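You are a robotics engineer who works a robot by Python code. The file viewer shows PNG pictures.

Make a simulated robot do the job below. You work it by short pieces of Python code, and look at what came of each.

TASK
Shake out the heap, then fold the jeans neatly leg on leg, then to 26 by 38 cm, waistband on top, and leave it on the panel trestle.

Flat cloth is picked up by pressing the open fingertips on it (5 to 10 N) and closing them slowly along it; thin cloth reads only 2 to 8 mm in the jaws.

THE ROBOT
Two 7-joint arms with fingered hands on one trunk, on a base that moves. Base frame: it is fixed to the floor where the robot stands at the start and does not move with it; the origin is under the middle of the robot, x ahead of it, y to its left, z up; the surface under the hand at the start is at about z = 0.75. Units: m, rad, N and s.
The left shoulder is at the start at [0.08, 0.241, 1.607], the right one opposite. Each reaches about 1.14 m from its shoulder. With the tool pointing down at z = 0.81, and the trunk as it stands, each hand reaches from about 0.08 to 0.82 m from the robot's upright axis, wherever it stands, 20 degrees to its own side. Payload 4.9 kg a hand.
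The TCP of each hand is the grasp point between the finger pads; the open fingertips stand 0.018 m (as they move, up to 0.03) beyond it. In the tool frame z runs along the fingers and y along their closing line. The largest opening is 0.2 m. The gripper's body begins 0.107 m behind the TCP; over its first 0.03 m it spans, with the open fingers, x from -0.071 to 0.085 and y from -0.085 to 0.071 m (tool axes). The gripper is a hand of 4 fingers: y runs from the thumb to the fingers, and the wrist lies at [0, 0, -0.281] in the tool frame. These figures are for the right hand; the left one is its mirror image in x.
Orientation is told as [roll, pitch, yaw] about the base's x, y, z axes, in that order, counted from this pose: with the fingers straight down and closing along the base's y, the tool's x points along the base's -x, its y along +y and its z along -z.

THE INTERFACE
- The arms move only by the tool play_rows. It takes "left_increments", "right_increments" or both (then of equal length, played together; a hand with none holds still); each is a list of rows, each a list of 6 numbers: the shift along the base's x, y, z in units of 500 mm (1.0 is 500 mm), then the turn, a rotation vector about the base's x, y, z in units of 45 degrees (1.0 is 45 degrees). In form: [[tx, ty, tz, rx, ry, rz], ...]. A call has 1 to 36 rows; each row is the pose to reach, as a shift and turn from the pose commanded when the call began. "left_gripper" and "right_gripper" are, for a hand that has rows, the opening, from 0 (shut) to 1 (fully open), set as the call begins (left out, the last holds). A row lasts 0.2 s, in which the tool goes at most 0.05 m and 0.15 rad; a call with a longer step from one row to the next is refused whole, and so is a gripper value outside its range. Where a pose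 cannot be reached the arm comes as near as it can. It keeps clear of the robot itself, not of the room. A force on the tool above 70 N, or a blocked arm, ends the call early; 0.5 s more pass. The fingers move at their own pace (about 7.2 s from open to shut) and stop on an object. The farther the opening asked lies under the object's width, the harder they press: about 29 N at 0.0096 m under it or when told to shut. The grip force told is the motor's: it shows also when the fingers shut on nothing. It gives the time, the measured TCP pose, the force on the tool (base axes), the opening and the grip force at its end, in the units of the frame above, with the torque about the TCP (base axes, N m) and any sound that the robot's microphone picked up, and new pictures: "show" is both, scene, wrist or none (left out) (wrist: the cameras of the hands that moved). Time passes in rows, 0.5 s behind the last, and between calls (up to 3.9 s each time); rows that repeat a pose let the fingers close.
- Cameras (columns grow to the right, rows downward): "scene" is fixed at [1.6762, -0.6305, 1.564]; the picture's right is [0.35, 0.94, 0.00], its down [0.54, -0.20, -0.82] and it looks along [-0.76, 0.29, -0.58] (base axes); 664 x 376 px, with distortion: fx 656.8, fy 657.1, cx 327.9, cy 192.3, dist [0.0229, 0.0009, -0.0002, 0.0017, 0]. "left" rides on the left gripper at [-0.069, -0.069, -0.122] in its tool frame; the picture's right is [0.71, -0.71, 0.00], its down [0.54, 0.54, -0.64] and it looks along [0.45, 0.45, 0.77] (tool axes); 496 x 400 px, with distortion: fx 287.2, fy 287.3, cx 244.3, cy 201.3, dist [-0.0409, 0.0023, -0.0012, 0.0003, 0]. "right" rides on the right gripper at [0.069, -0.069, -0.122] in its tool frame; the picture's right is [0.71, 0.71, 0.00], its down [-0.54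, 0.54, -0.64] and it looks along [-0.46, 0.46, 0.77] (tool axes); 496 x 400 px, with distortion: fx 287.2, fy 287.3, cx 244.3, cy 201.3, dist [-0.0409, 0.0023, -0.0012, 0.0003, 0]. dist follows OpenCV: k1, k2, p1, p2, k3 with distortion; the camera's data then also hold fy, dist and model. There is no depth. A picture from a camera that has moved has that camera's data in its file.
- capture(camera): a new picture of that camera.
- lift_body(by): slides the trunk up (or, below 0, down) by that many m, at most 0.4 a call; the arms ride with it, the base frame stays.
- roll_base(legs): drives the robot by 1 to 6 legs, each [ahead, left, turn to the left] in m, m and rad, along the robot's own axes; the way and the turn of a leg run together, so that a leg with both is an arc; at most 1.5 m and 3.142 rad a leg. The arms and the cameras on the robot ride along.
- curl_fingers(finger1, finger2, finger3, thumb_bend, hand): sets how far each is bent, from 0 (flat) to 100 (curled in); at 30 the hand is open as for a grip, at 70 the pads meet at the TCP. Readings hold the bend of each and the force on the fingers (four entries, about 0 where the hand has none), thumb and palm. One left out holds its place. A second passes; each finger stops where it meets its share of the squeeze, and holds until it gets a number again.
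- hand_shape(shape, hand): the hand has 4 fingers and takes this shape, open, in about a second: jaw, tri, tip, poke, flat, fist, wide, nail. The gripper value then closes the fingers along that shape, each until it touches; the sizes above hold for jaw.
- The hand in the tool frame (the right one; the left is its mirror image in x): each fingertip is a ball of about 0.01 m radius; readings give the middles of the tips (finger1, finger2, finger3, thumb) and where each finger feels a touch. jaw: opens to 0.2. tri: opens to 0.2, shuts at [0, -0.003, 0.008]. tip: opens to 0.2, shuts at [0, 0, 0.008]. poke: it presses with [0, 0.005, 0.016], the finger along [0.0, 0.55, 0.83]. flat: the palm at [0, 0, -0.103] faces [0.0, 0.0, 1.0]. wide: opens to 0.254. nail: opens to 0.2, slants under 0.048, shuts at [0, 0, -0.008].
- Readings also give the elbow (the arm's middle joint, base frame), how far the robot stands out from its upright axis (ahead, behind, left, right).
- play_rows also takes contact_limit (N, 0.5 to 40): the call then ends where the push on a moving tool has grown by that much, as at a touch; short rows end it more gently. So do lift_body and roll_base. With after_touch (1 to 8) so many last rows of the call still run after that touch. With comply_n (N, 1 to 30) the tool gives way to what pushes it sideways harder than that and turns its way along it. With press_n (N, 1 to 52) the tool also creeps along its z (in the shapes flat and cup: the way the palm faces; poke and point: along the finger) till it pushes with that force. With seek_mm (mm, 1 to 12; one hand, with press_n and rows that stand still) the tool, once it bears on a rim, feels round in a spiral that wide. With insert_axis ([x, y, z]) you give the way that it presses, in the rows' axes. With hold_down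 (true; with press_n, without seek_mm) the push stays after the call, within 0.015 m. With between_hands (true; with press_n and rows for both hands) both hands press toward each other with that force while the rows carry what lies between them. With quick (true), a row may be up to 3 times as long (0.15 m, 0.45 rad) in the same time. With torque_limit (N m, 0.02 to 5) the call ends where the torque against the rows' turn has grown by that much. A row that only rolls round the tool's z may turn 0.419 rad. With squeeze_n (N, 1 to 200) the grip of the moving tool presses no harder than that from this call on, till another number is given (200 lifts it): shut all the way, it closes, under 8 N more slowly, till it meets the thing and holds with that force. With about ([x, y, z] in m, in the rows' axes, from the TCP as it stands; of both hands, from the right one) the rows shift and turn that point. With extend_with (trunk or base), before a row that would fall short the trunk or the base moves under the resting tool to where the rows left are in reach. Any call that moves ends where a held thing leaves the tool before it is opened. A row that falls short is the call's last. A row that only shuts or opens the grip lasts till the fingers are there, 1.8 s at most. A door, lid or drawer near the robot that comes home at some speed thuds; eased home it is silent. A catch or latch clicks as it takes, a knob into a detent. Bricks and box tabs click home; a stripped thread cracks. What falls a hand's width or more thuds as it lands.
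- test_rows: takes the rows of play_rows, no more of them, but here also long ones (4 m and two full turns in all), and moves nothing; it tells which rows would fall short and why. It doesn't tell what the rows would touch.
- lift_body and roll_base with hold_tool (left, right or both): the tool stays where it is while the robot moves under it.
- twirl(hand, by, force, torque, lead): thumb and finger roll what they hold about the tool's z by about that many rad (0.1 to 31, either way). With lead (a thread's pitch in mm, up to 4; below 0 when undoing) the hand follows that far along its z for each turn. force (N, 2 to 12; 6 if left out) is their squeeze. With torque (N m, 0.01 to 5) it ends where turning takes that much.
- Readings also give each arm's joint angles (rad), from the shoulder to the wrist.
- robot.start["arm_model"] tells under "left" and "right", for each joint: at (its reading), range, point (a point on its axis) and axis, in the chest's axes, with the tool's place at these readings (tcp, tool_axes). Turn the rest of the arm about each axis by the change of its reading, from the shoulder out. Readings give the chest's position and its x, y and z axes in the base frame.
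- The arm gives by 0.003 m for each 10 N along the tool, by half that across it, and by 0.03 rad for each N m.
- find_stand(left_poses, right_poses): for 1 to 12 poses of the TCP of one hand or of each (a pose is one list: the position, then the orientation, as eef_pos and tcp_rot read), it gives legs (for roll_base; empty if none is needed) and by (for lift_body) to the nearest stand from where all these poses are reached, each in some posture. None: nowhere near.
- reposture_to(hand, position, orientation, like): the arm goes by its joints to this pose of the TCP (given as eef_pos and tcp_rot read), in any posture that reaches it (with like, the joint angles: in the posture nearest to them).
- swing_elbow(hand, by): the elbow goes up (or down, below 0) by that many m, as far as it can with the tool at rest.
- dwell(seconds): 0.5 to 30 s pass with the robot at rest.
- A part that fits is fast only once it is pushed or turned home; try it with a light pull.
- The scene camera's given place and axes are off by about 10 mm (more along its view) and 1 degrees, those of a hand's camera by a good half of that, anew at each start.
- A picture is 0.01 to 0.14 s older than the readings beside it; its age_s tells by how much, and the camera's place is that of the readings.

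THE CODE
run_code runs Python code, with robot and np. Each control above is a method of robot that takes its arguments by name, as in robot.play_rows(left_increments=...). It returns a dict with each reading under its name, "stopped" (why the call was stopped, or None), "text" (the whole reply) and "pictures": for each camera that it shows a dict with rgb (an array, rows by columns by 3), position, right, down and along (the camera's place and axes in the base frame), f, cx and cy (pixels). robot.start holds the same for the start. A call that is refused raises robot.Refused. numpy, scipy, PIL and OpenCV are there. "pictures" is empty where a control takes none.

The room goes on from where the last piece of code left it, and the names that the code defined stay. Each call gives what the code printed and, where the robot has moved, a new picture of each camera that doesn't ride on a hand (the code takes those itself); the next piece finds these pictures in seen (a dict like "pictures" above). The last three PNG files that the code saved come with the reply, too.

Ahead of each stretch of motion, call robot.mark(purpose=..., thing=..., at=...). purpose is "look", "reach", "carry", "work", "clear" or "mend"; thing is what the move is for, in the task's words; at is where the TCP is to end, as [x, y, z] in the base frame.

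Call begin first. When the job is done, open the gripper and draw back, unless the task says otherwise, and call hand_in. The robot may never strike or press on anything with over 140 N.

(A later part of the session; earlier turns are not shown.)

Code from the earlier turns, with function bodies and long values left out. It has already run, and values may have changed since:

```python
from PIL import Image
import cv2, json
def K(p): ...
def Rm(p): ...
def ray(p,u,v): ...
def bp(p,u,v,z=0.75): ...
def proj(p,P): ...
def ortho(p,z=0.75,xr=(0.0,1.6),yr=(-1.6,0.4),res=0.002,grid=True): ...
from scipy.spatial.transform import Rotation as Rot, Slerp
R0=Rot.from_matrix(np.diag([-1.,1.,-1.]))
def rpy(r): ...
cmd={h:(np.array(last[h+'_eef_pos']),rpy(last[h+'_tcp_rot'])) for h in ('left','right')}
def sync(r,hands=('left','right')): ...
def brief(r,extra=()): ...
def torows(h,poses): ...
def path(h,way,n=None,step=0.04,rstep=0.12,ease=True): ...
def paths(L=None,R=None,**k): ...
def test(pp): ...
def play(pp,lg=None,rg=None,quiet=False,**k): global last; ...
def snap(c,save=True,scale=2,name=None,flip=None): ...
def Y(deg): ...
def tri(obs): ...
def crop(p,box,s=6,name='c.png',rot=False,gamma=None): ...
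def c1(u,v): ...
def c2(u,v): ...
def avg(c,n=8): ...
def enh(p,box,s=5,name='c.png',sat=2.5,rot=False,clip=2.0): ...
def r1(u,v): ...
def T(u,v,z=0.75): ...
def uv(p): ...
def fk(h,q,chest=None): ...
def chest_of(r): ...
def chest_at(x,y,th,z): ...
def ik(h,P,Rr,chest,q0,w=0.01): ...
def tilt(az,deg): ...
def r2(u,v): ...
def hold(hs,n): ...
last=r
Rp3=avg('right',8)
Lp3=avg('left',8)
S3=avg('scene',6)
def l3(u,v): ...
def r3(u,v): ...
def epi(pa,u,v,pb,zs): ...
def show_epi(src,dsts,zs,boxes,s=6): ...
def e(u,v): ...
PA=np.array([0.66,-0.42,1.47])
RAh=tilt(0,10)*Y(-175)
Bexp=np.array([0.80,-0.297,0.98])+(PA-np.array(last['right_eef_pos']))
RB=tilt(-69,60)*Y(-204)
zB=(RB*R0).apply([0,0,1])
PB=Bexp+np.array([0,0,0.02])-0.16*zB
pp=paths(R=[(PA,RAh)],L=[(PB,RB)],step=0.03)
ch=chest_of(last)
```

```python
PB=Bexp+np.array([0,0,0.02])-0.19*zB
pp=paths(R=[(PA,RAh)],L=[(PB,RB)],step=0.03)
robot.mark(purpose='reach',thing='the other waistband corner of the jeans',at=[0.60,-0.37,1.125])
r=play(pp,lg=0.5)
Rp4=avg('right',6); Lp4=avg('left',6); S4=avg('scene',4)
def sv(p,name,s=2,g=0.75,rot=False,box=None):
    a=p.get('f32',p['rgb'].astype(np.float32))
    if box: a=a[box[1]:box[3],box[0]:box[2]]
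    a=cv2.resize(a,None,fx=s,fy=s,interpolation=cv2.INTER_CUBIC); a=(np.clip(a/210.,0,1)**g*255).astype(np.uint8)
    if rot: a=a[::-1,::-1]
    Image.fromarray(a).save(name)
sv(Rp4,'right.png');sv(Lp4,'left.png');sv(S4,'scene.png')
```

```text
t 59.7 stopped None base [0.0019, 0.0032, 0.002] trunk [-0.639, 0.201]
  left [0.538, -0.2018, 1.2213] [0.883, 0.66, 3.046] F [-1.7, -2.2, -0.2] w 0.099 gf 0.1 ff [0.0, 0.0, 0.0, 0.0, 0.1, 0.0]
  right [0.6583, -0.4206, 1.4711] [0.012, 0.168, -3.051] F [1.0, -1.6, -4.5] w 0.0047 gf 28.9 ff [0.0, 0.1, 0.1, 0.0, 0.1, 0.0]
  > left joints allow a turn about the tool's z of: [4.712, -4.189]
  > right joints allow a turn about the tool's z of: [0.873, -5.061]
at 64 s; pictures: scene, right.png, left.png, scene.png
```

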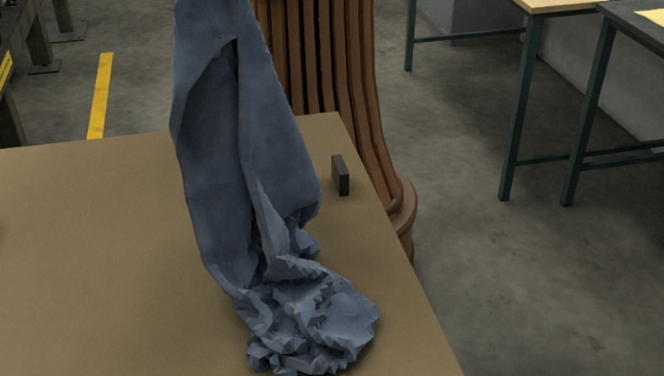

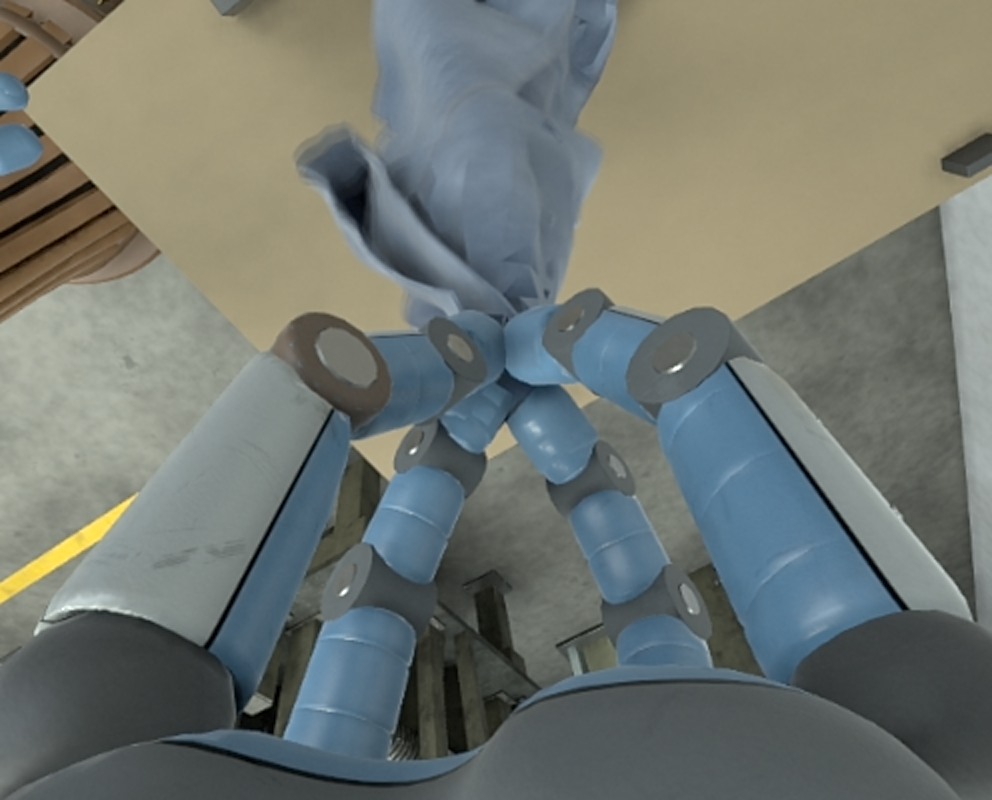

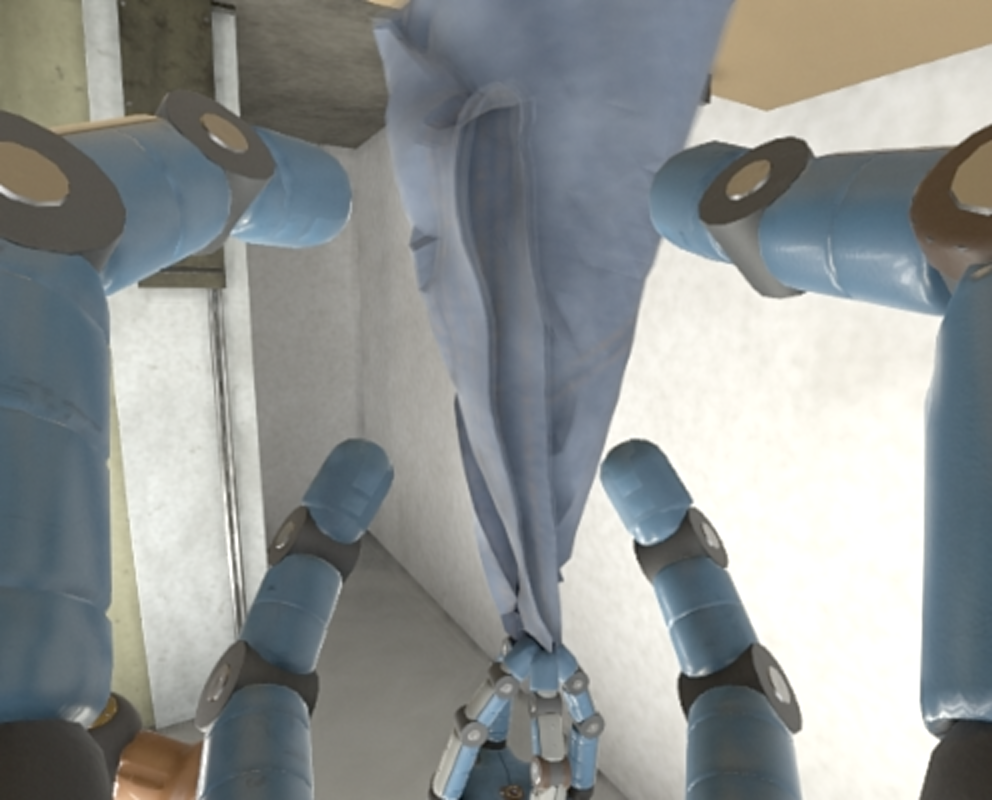

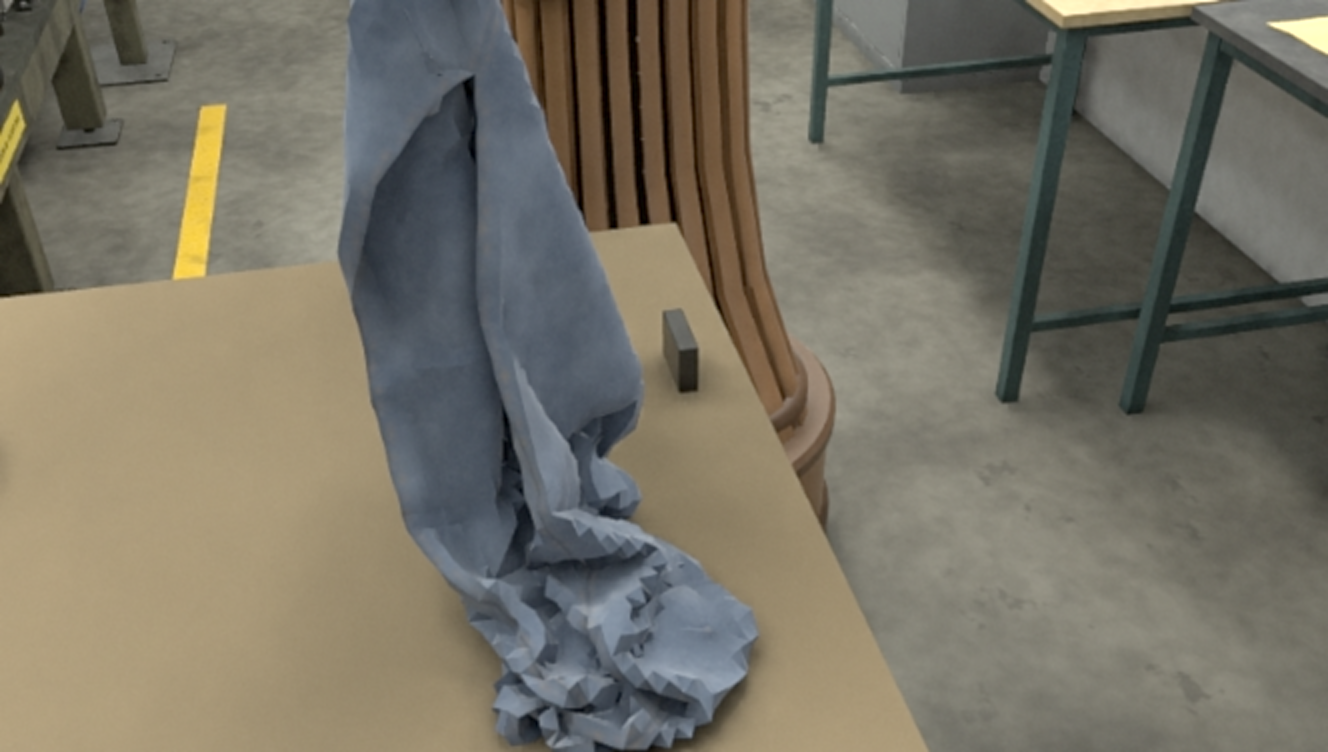

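```python
Rp4=avg('right',6); Lp4=avg('left',6)
enh(Lp4,(170,0,330,200),5,'c1.png',sat=3,rot=False); enh(Rp4,(130,40,280,180),6,'c2.png',sat=3)
sv(Lp4,'c3.png',s=6,box=(200,270,330,400),rot=True)
```

```text
at 64 s; pictures: c1.png, c2.png, c3.png
```

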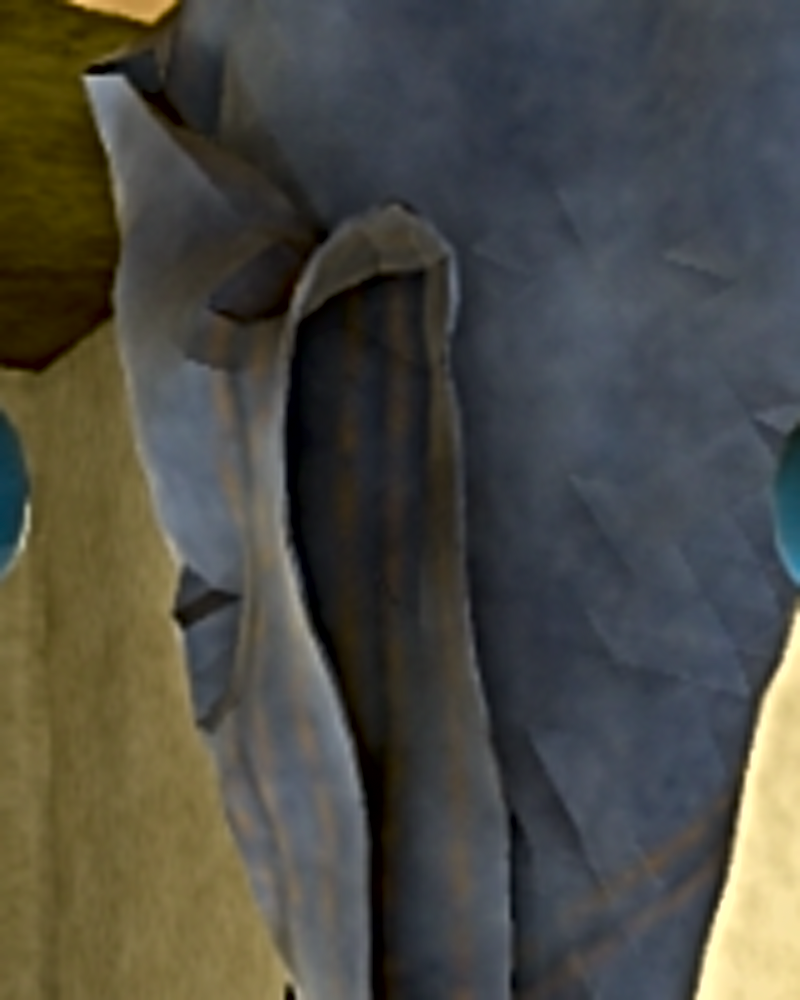

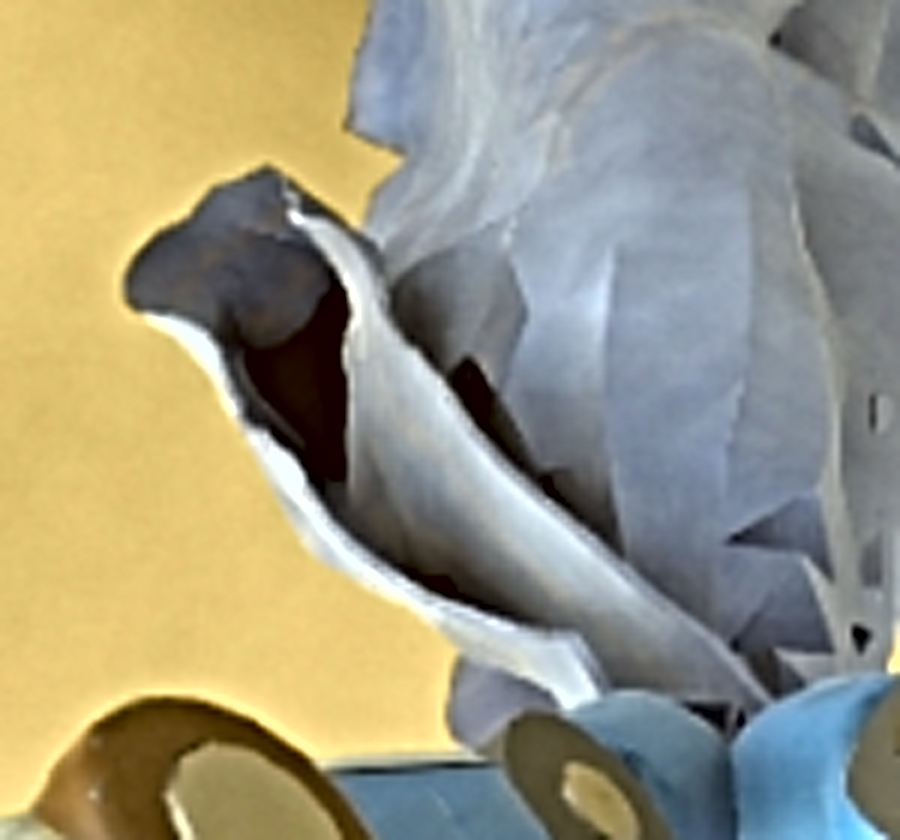

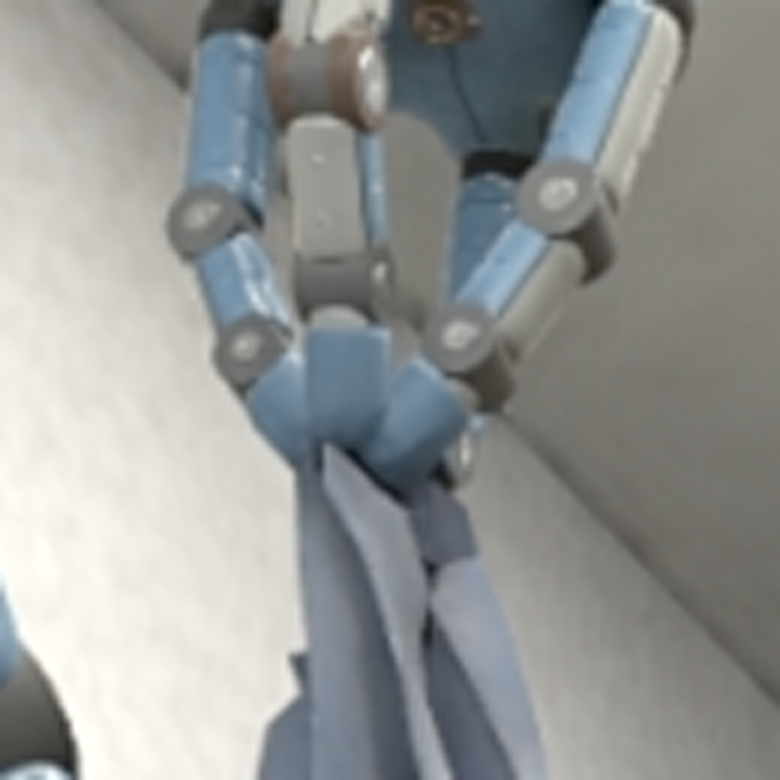

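```python
def l4(u,v): return (Lp4,170+u/5-0.5,v/5-0.5)
def r4(u,v): return (Rp4,130+u/6-0.5,40+v/6-0.5)
show_epi([r4(265,168),r4(210,190),r4(125,285),r4(300,215),r4(260,440)],[Lp4],np.arange(1.06,1.25,0.01),[(200,10,300,130)],9)
for z in (1.10,1.11,1.12): print([bp(*r4(*a),z).round(3) for a in [(265,168),(210,190),(125,285)]])
```

```text
[array([ 0.614, -0.371,  1.1  ]), array([ 0.599, -0.365,  1.1  ]), array([ 0.564, -0.366,  1.1  ])]
[array([ 0.616, -0.37 ,  1.11 ]), array([ 0.601, -0.365,  1.11 ]), array([ 0.567, -0.366,  1.11 ])]
[array([ 0.617, -0.37 ,  1.12 ]), array([ 0.603, -0.364,  1.12 ]), array([ 0.57 , -0.365,  1.12 ])]
at 64 s; pictures: epi.png
```

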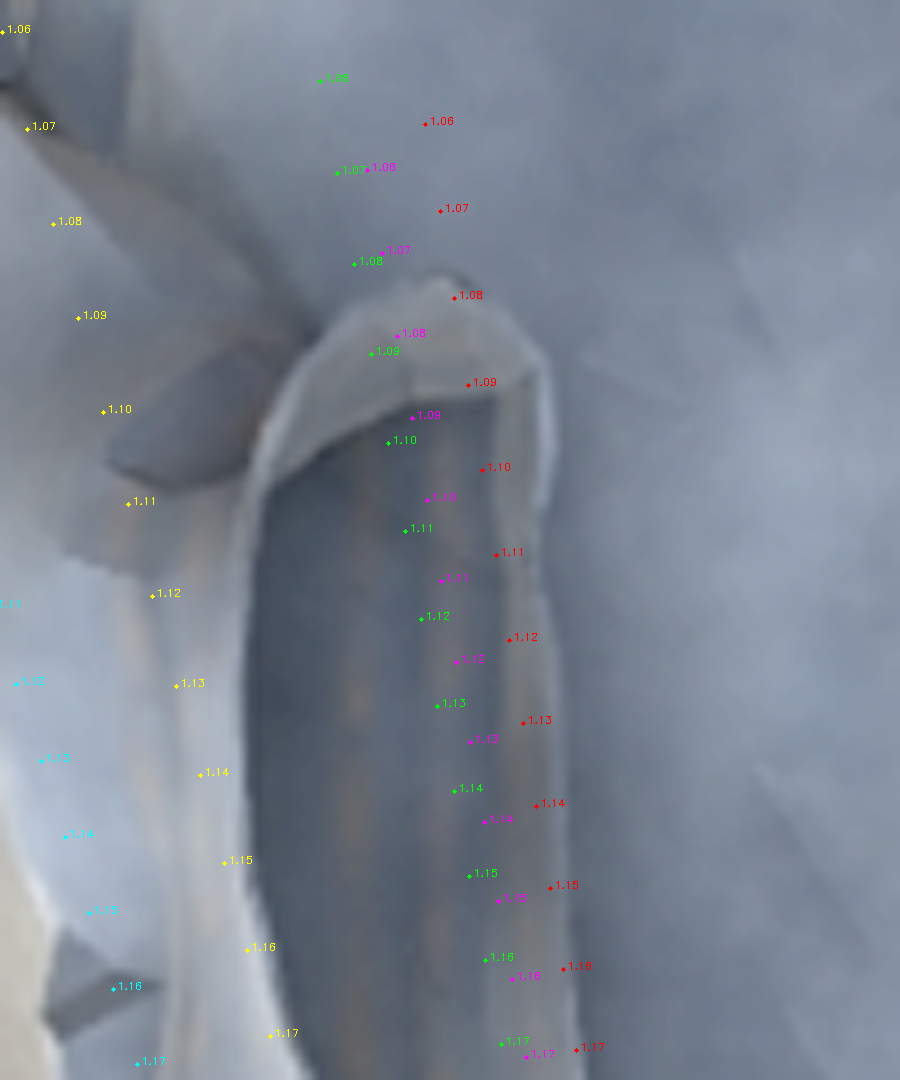

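```python
def at_plane(p,u,v,n,c):
    d=ray(p,u,v); o=np.array(p['position']); n=np.array(n,float); return o+d*((c-o@n)/(d@n))
for a in [(395,207),(455,260),(310,270),(285,420),(465,500)]: print(a,at_plane(*l4(*a),[0,1,0],-0.367).round(3))
Rt=(cmd['left'][1]*R0)
for t_ in last['left_fingertips']: print(proj(Lp4,np.array(last['left_eef_pos'])+Rt.apply(t_)).round(1)*2)
RB=tilt(-80,60)*Y(-215); zB=(RB*R0).apply([0,0,1])
tipc=np.array([0.597,-0.388,1.107]); PB=tipc-0.008*zB
pp=paths(L=[(PB-0.07*zB,RB),(PB,RB)],step=0.025); test(pp); print(len(pp['left']))
```

```text
(395, 207) [ 0.607 -0.367  1.08 ]
(455, 260) [ 0.621 -0.367  1.089]
(310, 270) [ 0.587 -0.367  1.095]
(285, 420) [ 0.581 -0.367  1.127]
(465, 500) [ 0.624 -0.367  1.141]
[[308.2 225.2]]
[[359.8 473.4]]
[[613.  470.8]]
[[665.2 230.2]]
every row is in reach
left fingertips at the last pose, as now bent (base frame): [[0.551, -0.375, 1.071], [0.559, -0.417, 1.144], [0.641, -0.402, 1.144], [0.634, -0.361, 1.072]]
10
at 64 s; pictures: scene
```

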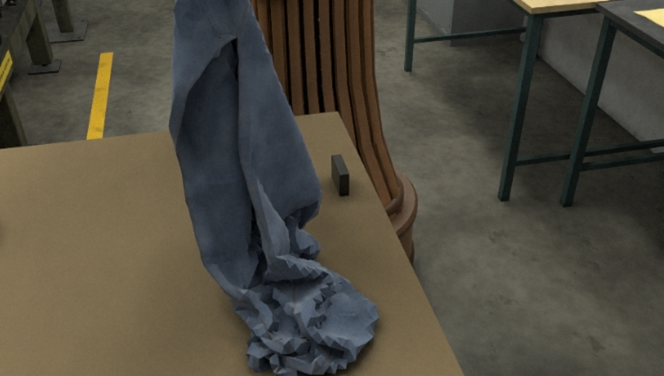

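```python
robot.mark(purpose='reach',thing='the other waistband corner of the jeans',at=list(PB))
r=play(pp,lg=0.55)
Rp5=avg('right',3); Lp5=avg('left',3); sv(Rp5,'right.png',s=4,box=(60,0,320,200)); sv(Lp5,'left.png')
```

```text
t 66.9 stopped None base [0.0019, 0.0032, 0.002] trunk [-0.639, 0.201]
  left [0.5951, -0.3815, 1.1121] [0.887, 0.656, 2.861] F [0.1, 0.0, -0.1] w 0.1091 gf 0.0 ff [0.1, 0.0, 0.0, 0.0, 0.1, 0.0]
  right [0.6587, -0.4202, 1.4713] [0.012, 0.168, -3.051] F [0.5, -1.5, -4.3] w 0.0047 gf 28.6 ff [0.0, 0.2, 0.0, 0.1, 0.1, 0.0]
  > left joints allow a turn about the tool's z of: [5.061, -4.538]
at 70 s; pictures: scene, right.png, left.png
```

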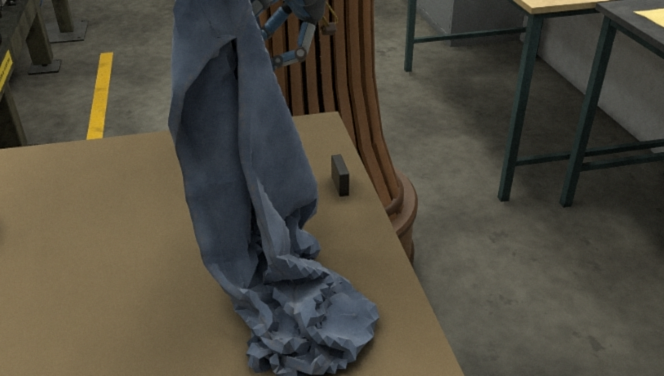

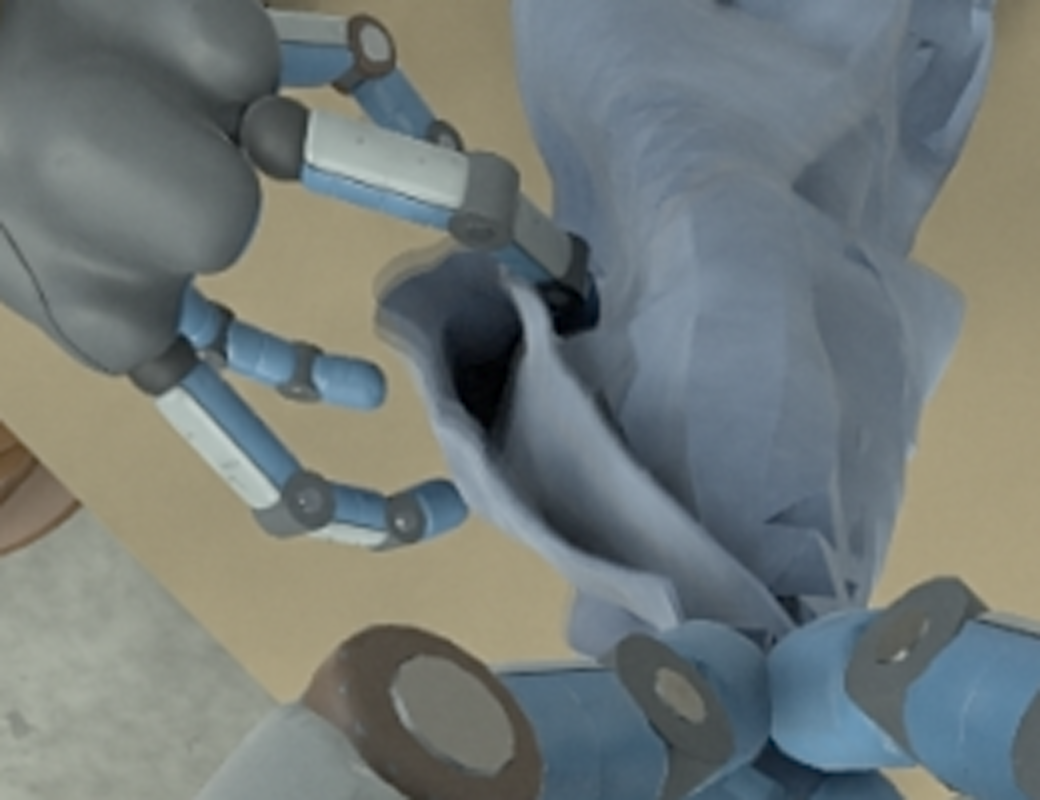

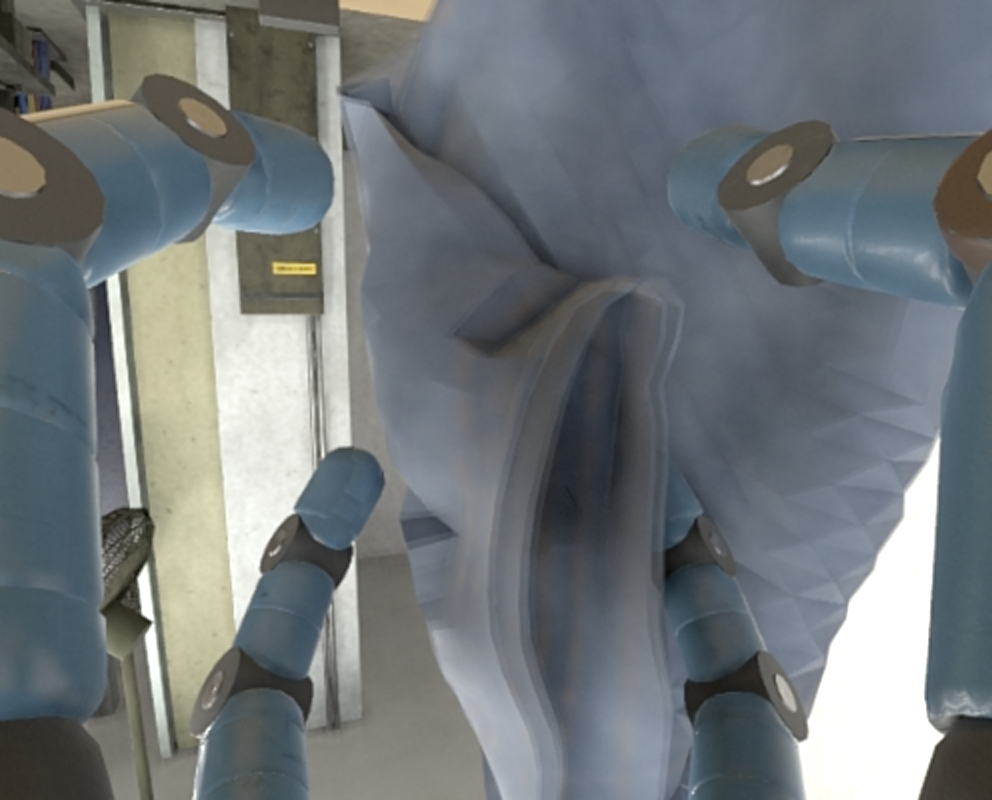

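```python
Rp5=avg('right',3); Lp5=avg('left',3); sv(Rp5,'right.png',s=5,box=(90,20,290,180)); enh(Lp5,(130,20,400,330),3,'left.png',sat=3)
Rt=(cmd['left'][1]*R0); c=cmd['left'][0]
print('tips in right cam',[((proj(Rp5,c+Rt.apply(t_))[0]-(90,20)+0.5)*5).round(0) for t_ in last['left_fingertips']+[[0,0,0.008]]])
print('centre in left cam',((proj(Lp5,c+Rt.apply([0,0,0.008]))[0]-(130,20)+0.5)*3).round(0))
```

```text
tips in right cam [array([304., 371.]), array([397., 514.]), array([563., 277.]), array([449., 143.]), array([423., 326.])]
centre in left cam [347. 492.]
at 70 s; pictures: right.png, left.png
```

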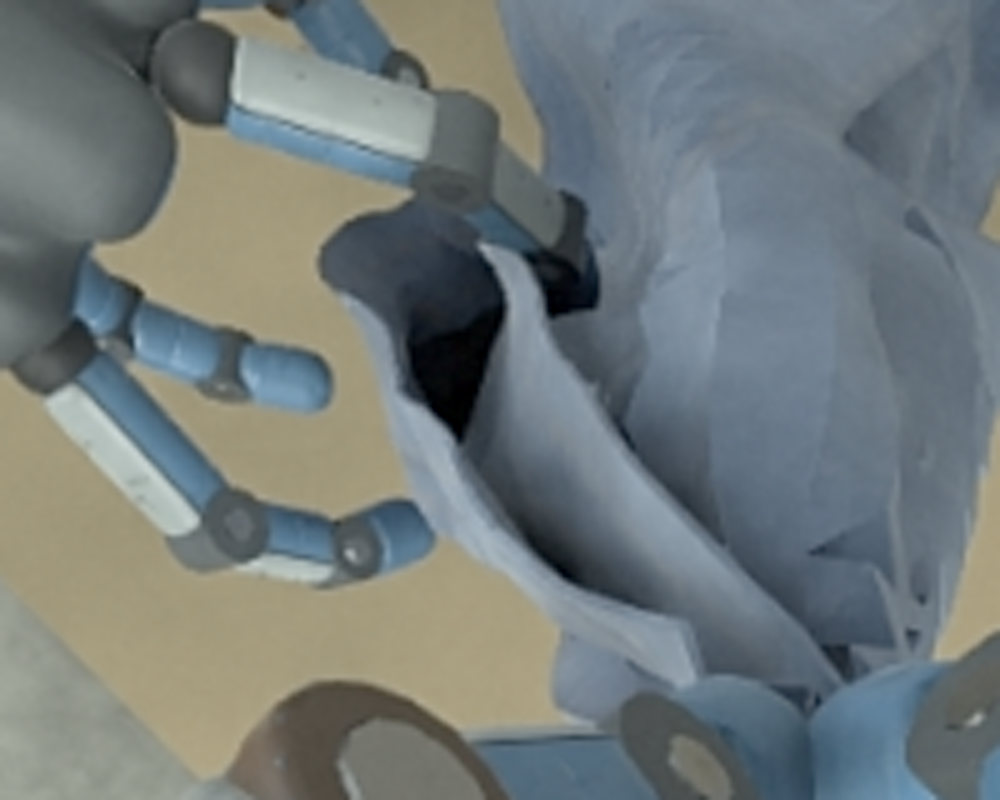

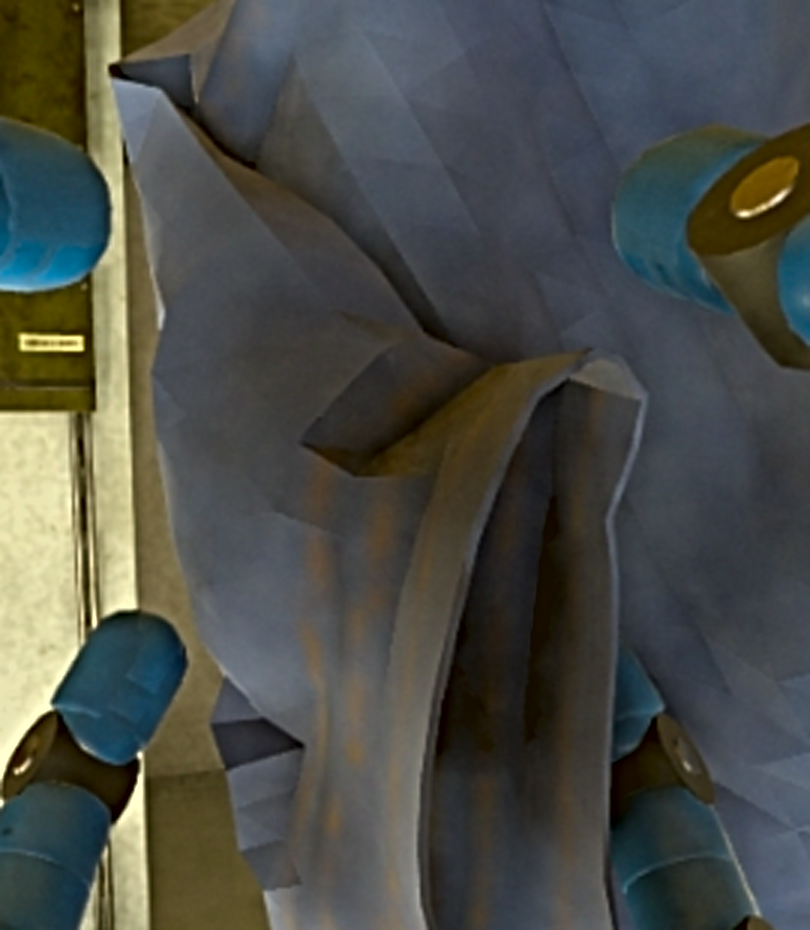

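```python
PB2=cmd['left'][0]+np.array([0.013,0.002,0.003])
pp=paths(L=[(PB2,RB)],n=4); pp['left']+= [pp['left'][-1]]*15
robot.mark(purpose='reach',thing='the other waistband corner of the jeans',at=list(PB2))
r=play(pp,lg=0.0); print(r['left_fingertips'],r['left_bend'])
Rp5=snap('right',False); Lp5=snap('left',False); sv(Rp5,'right.png',s=5,box=(90,20,290,180)); sv(Lp5,'left.png')
```

```text
t 74.1 stopped None base [0.0019, 0.0032, 0.002] trunk [-0.639, 0.201]
  left [0.6089, -0.3797, 1.1145] [0.888, 0.658, 2.861] F [-0.5, -1.0, -0.3] w 0.0011 gf 29.6 ff [0.1, 0.0, 0.0, 0.0, 0.0, 0.0]
  right [0.6587, -0.4203, 1.4711] [0.012, 0.168, -3.051] F [0.4, -0.8, -5.3] w 0.0047 gf 28.7 ff [0.0, 0.0, 0.1, 0.0, 0.0, 0.0]
  > left joints allow a turn about the tool's z of: [5.236, -4.538]
[[-0.0169, 0.0012, 0.0088], [0.0002, 0.0103, 0.01], [0.0174, 0.0002, 0.0091], [-0.0002, -0.0108, 0.0091]] [67.0, 69.0, 67.0, 70.0]
at 74 s; pictures: scene, right.png, left.png
```

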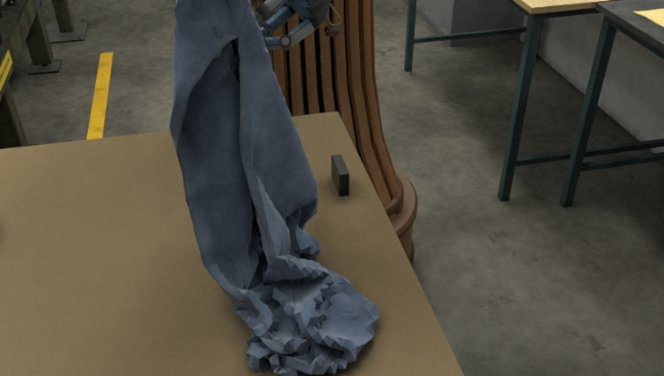

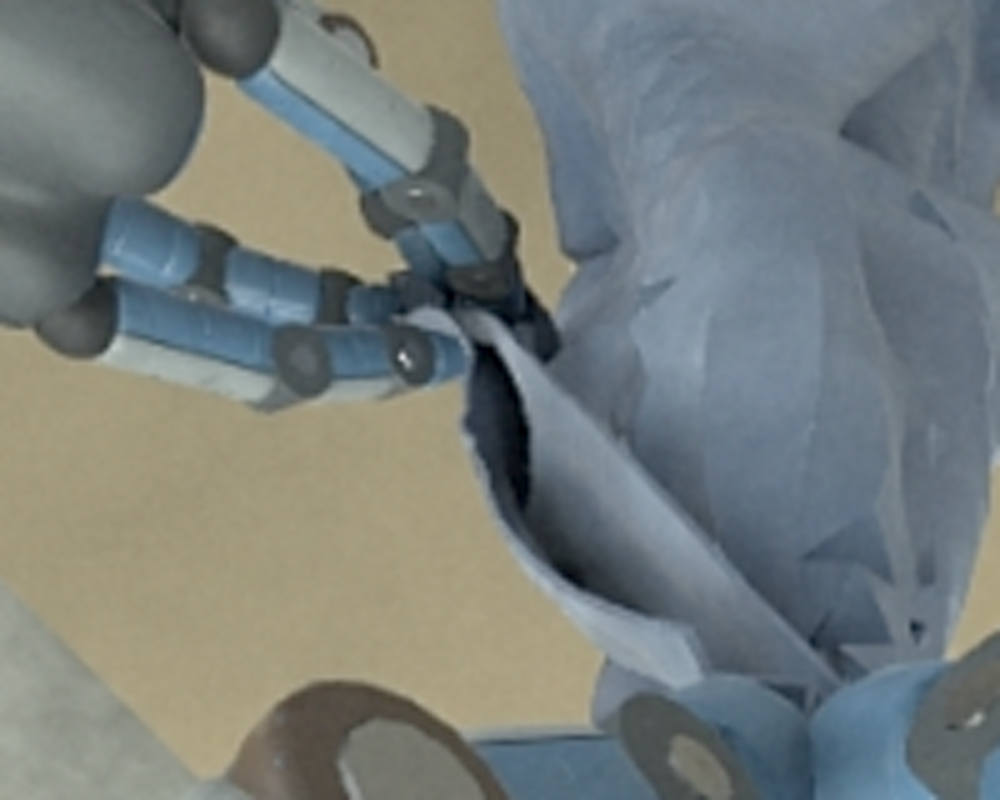

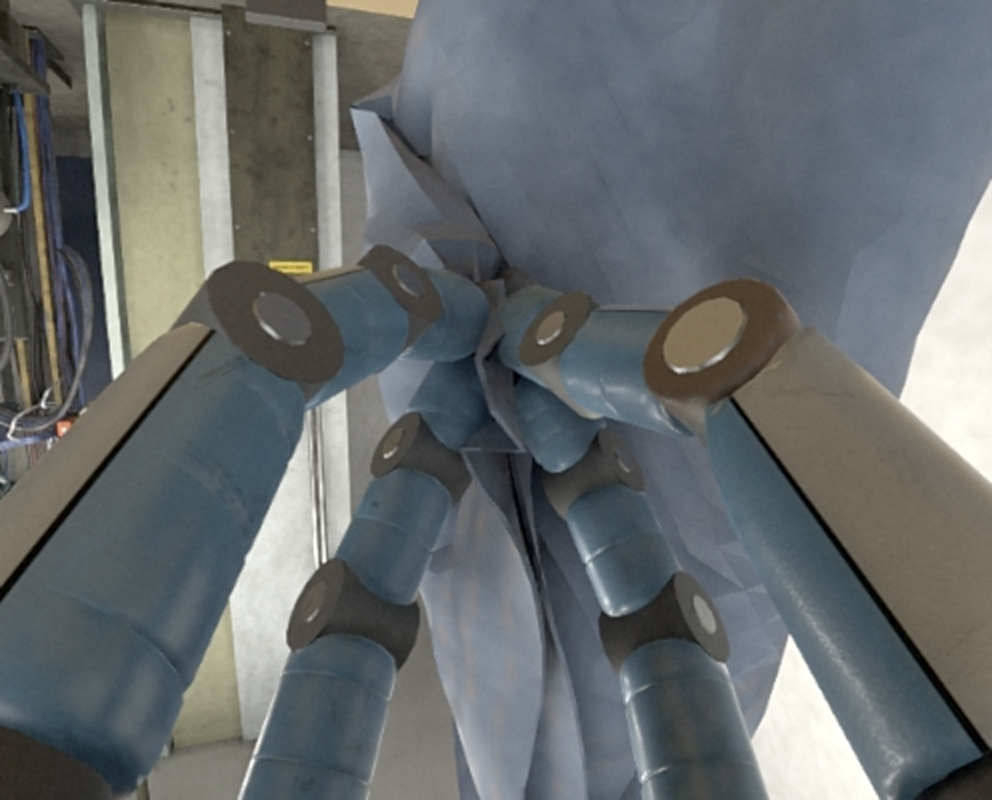

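```python
A0,RA0=cmd['right']; B0,RB0=cmd['left']
A1=np.array([0.70,-0.615,1.42]); d=np.array([np.cos(np.radians(110)),np.sin(np.radians(110)),0])
RA1=tilt(-30,14)*Y(-168); RB1=tilt(-45,14)*Y(-205)
n=20; s=np.cumsum(np.r_[0.4,np.ones(n-2),0.4]); s/=s[-1]
w0=(B0-A0); r0=np.linalg.norm(w0); w0/=r0
rv=np.cross(w0,d); an=np.arccos(w0@d); rv/=np.linalg.norm(rv)
pp={'left':[],'right':[]}
for t in s:
    A=A0+(A1-A0)*t; rr=r0+(0.345-r0)*min(1,t*4)
    pp['right'].append((A,Slerp([0,1],Rot.concatenate([RA0,RA1]))(t)))
    pp['left'].append((A+rr*Rot.from_rotvec(rv*an*t).apply(w0),Slerp([0,1],Rot.concatenate([RB0,RB1]))(t)))
test(pp); print(pp['left'][-1][0])
robot.mark(purpose='work',thing='spread the waistband of the jeans between the hands',at=list(pp['left'][-1][0]))
r=play(pp); print(r['left_elbow'],r['right_elbow'],r['left_joint angles'],r['right_joint angles'])
sv(snap('right',False),'right.png');sv(snap('left',False),'left.png');sv(snap('scene',False),'scene.png')
```

```text
every row is in reach
left fingertips at the last pose, as now bent (base frame): [[0.568, -0.287, 1.408], [0.579, -0.302, 1.412], [0.598, -0.301, 1.415], [0.588, -0.283, 1.411]]
right fingertips at the last pose, as now bent (base frame): [[0.714, -0.616, 1.416], [0.703, -0.635, 1.419], [0.695, -0.62, 1.412], [0.699, -0.608, 1.412]]
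[ 0.58200305 -0.29080605  1.42      ]
t 78.9 stopped None base [0.0019, 0.0032, 0.002] trunk [-0.639, 0.201]
  left [0.5814, -0.293, 1.4211] [0.082, 0.229, 2.714] F [2.5, -6.8, -4.6] w 0.0011 gf 29.6 ff [0.0, 0.0, 0.0, 0.1, 0.0, 0.0]
  right [0.6982, -0.6139, 1.4214] [0.162, 0.18, -2.915] F [-1.5, 4.9, -0.6] w 0.0047 gf 29.5 ff [0.1, 0.1, 0.1, 0.1, 0.1, 0.1]
  > left joints allow a turn about the tool's z of: [2.618, -3.491]
  > right joints allow a turn about the tool's z of: [1.571, -4.538]
[0.523, 0.172, 1.6411] [0.235, -0.662, 1.614] [-0.063, 1.597, -1.436, 1.6, 1.407, -1.548, -0.351] [1.309, 1.531, -1.361, 1.635, 1.36, -1.614, 1.656]
at 81 s; pictures: scene, right.png, left.png, scene.png
```

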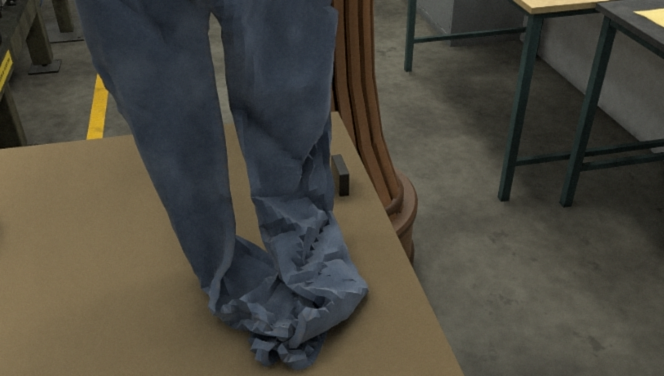

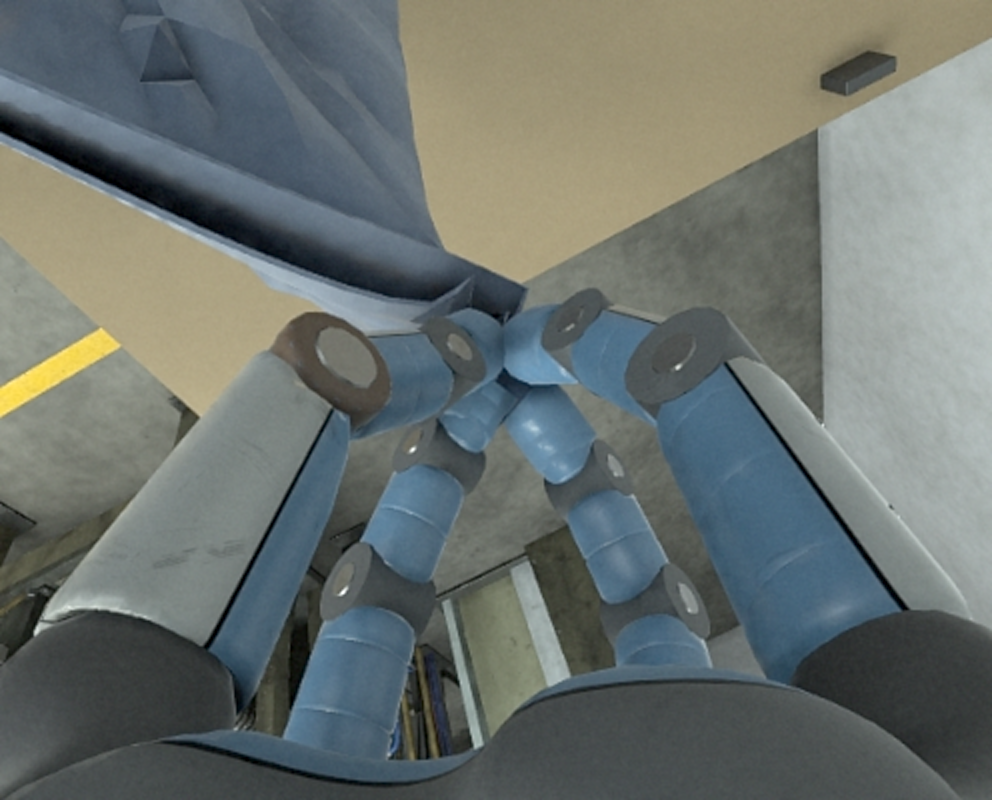

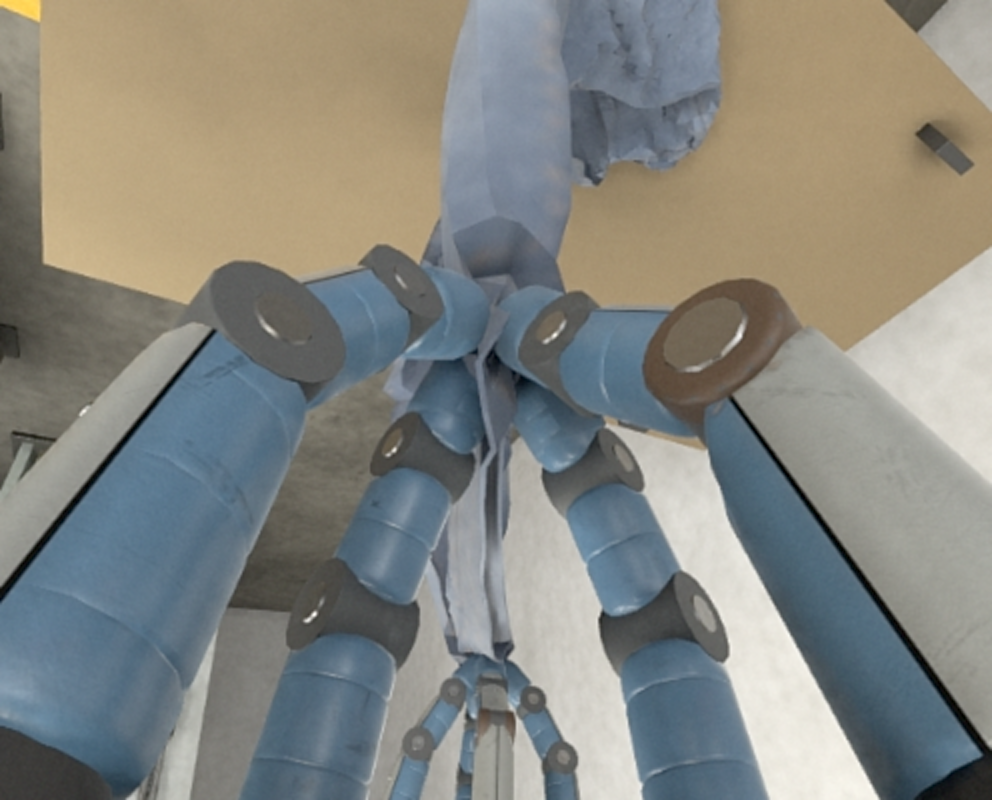

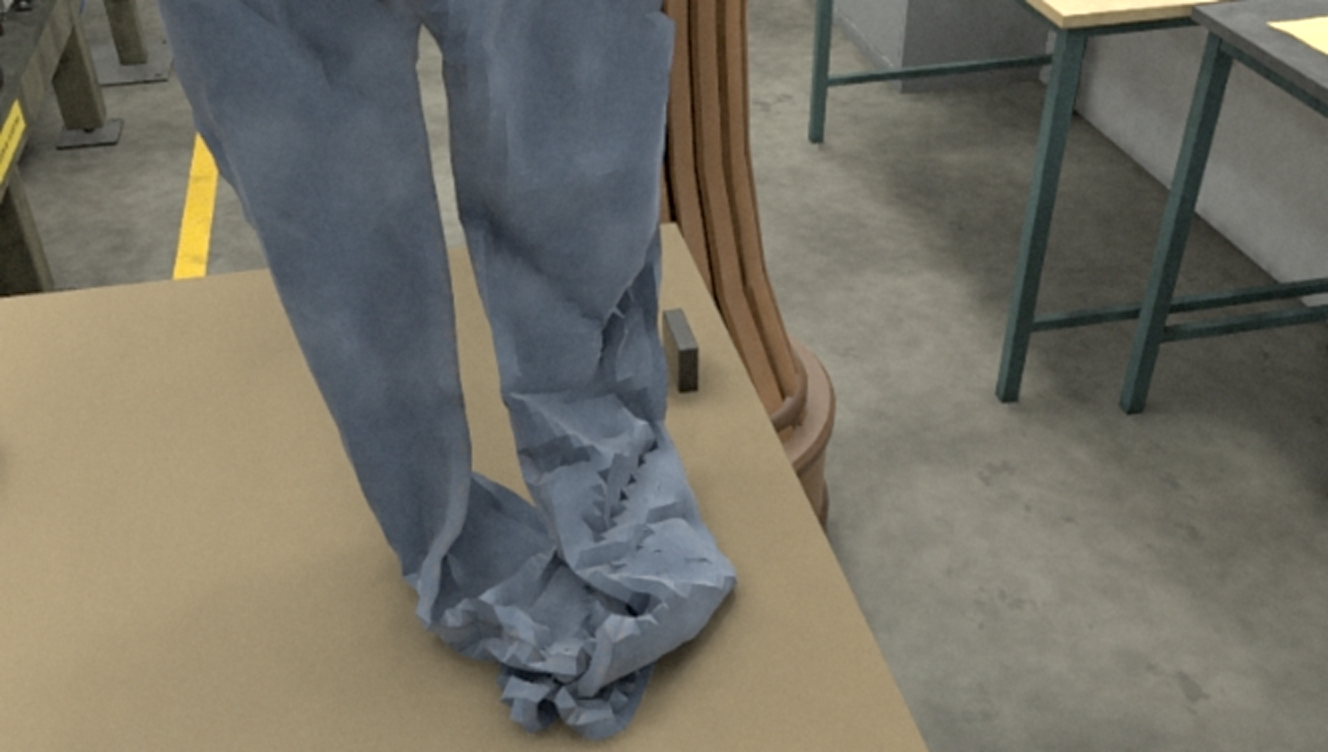

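```python
def base_leg(target,th):
    x,y,h=last['robot x, y, heading']; d=Rot.from_euler('z',-h).apply(np.r_[np.array(target[:2])-(x,y),0])[:2]; t=th-h
    if abs(t)<1e-4: return [float(d[0]),float(d[1]),float(t)]
    M=np.array([[np.sin(t),-(1-np.cos(t))],[1-np.cos(t),np.sin(t)]])/t
    a=np.linalg.solve(M,d); return [float(a[0]),float(a[1]),float(t)]
def state(r):
    print('axis uv',uv(r['robot x, y, heading']).round(3),'heading',round(np.degrees(r['robot x, y, heading'][2]),1),'L',uv(r['left_eef_pos']).round(3),r['left_eef_pos'][2],'R',uv(r['right_eef_pos']).round(3),r['right_eef_pos'][2],'chest z',r['chest position'][2])
leg=base_leg(T(-0.75,-0.26),np.radians(-29)); print(leg)
robot.mark(purpose='carry',thing='the jeans off the panel end, to hang free for shaking',at=list(T(-0.3,0.56,1.42)))
r=robot.roll_base(legs=[leg]); last=r; sync(r); brief(r); state(r)
sv(snap('right',False),'right.png');sv(snap('left',False),'left.png');sv(snap('scene',False),'scene.png')
```

```text
[-0.4962820079429505, 0.1842081612424571, -0.5081454830783556]
t 84.9 stopped None base [-0.4346, 0.3004, -0.51] trunk [-0.642, 0.198]
  left [-0.0736, -0.2382, 1.4212] [0.082, 0.23, 2.203] F [-0.5, -5.8, -5.3] w 0.0007 gf 29.1 ff [0.0, 0.0, 0.0, 0.1, 0.0, 0.1]
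  right [-0.1293, -0.5761, 1.4222] [0.166, 0.18, 2.857] F [0.8, 4.3, -1.9] w 0.0043 gf 29.7 ff [0.0, 0.1, 0.1, 0.1, 0.0, 0.0]
axis uv [-0.756 -0.257] heading -29.2 L [-0.315  0.218] 1.4212 R [-0.318  0.561] 1.4222 chest z 1.6236
at 88 s; pictures: scene, right.png, left.png, scene.png
```

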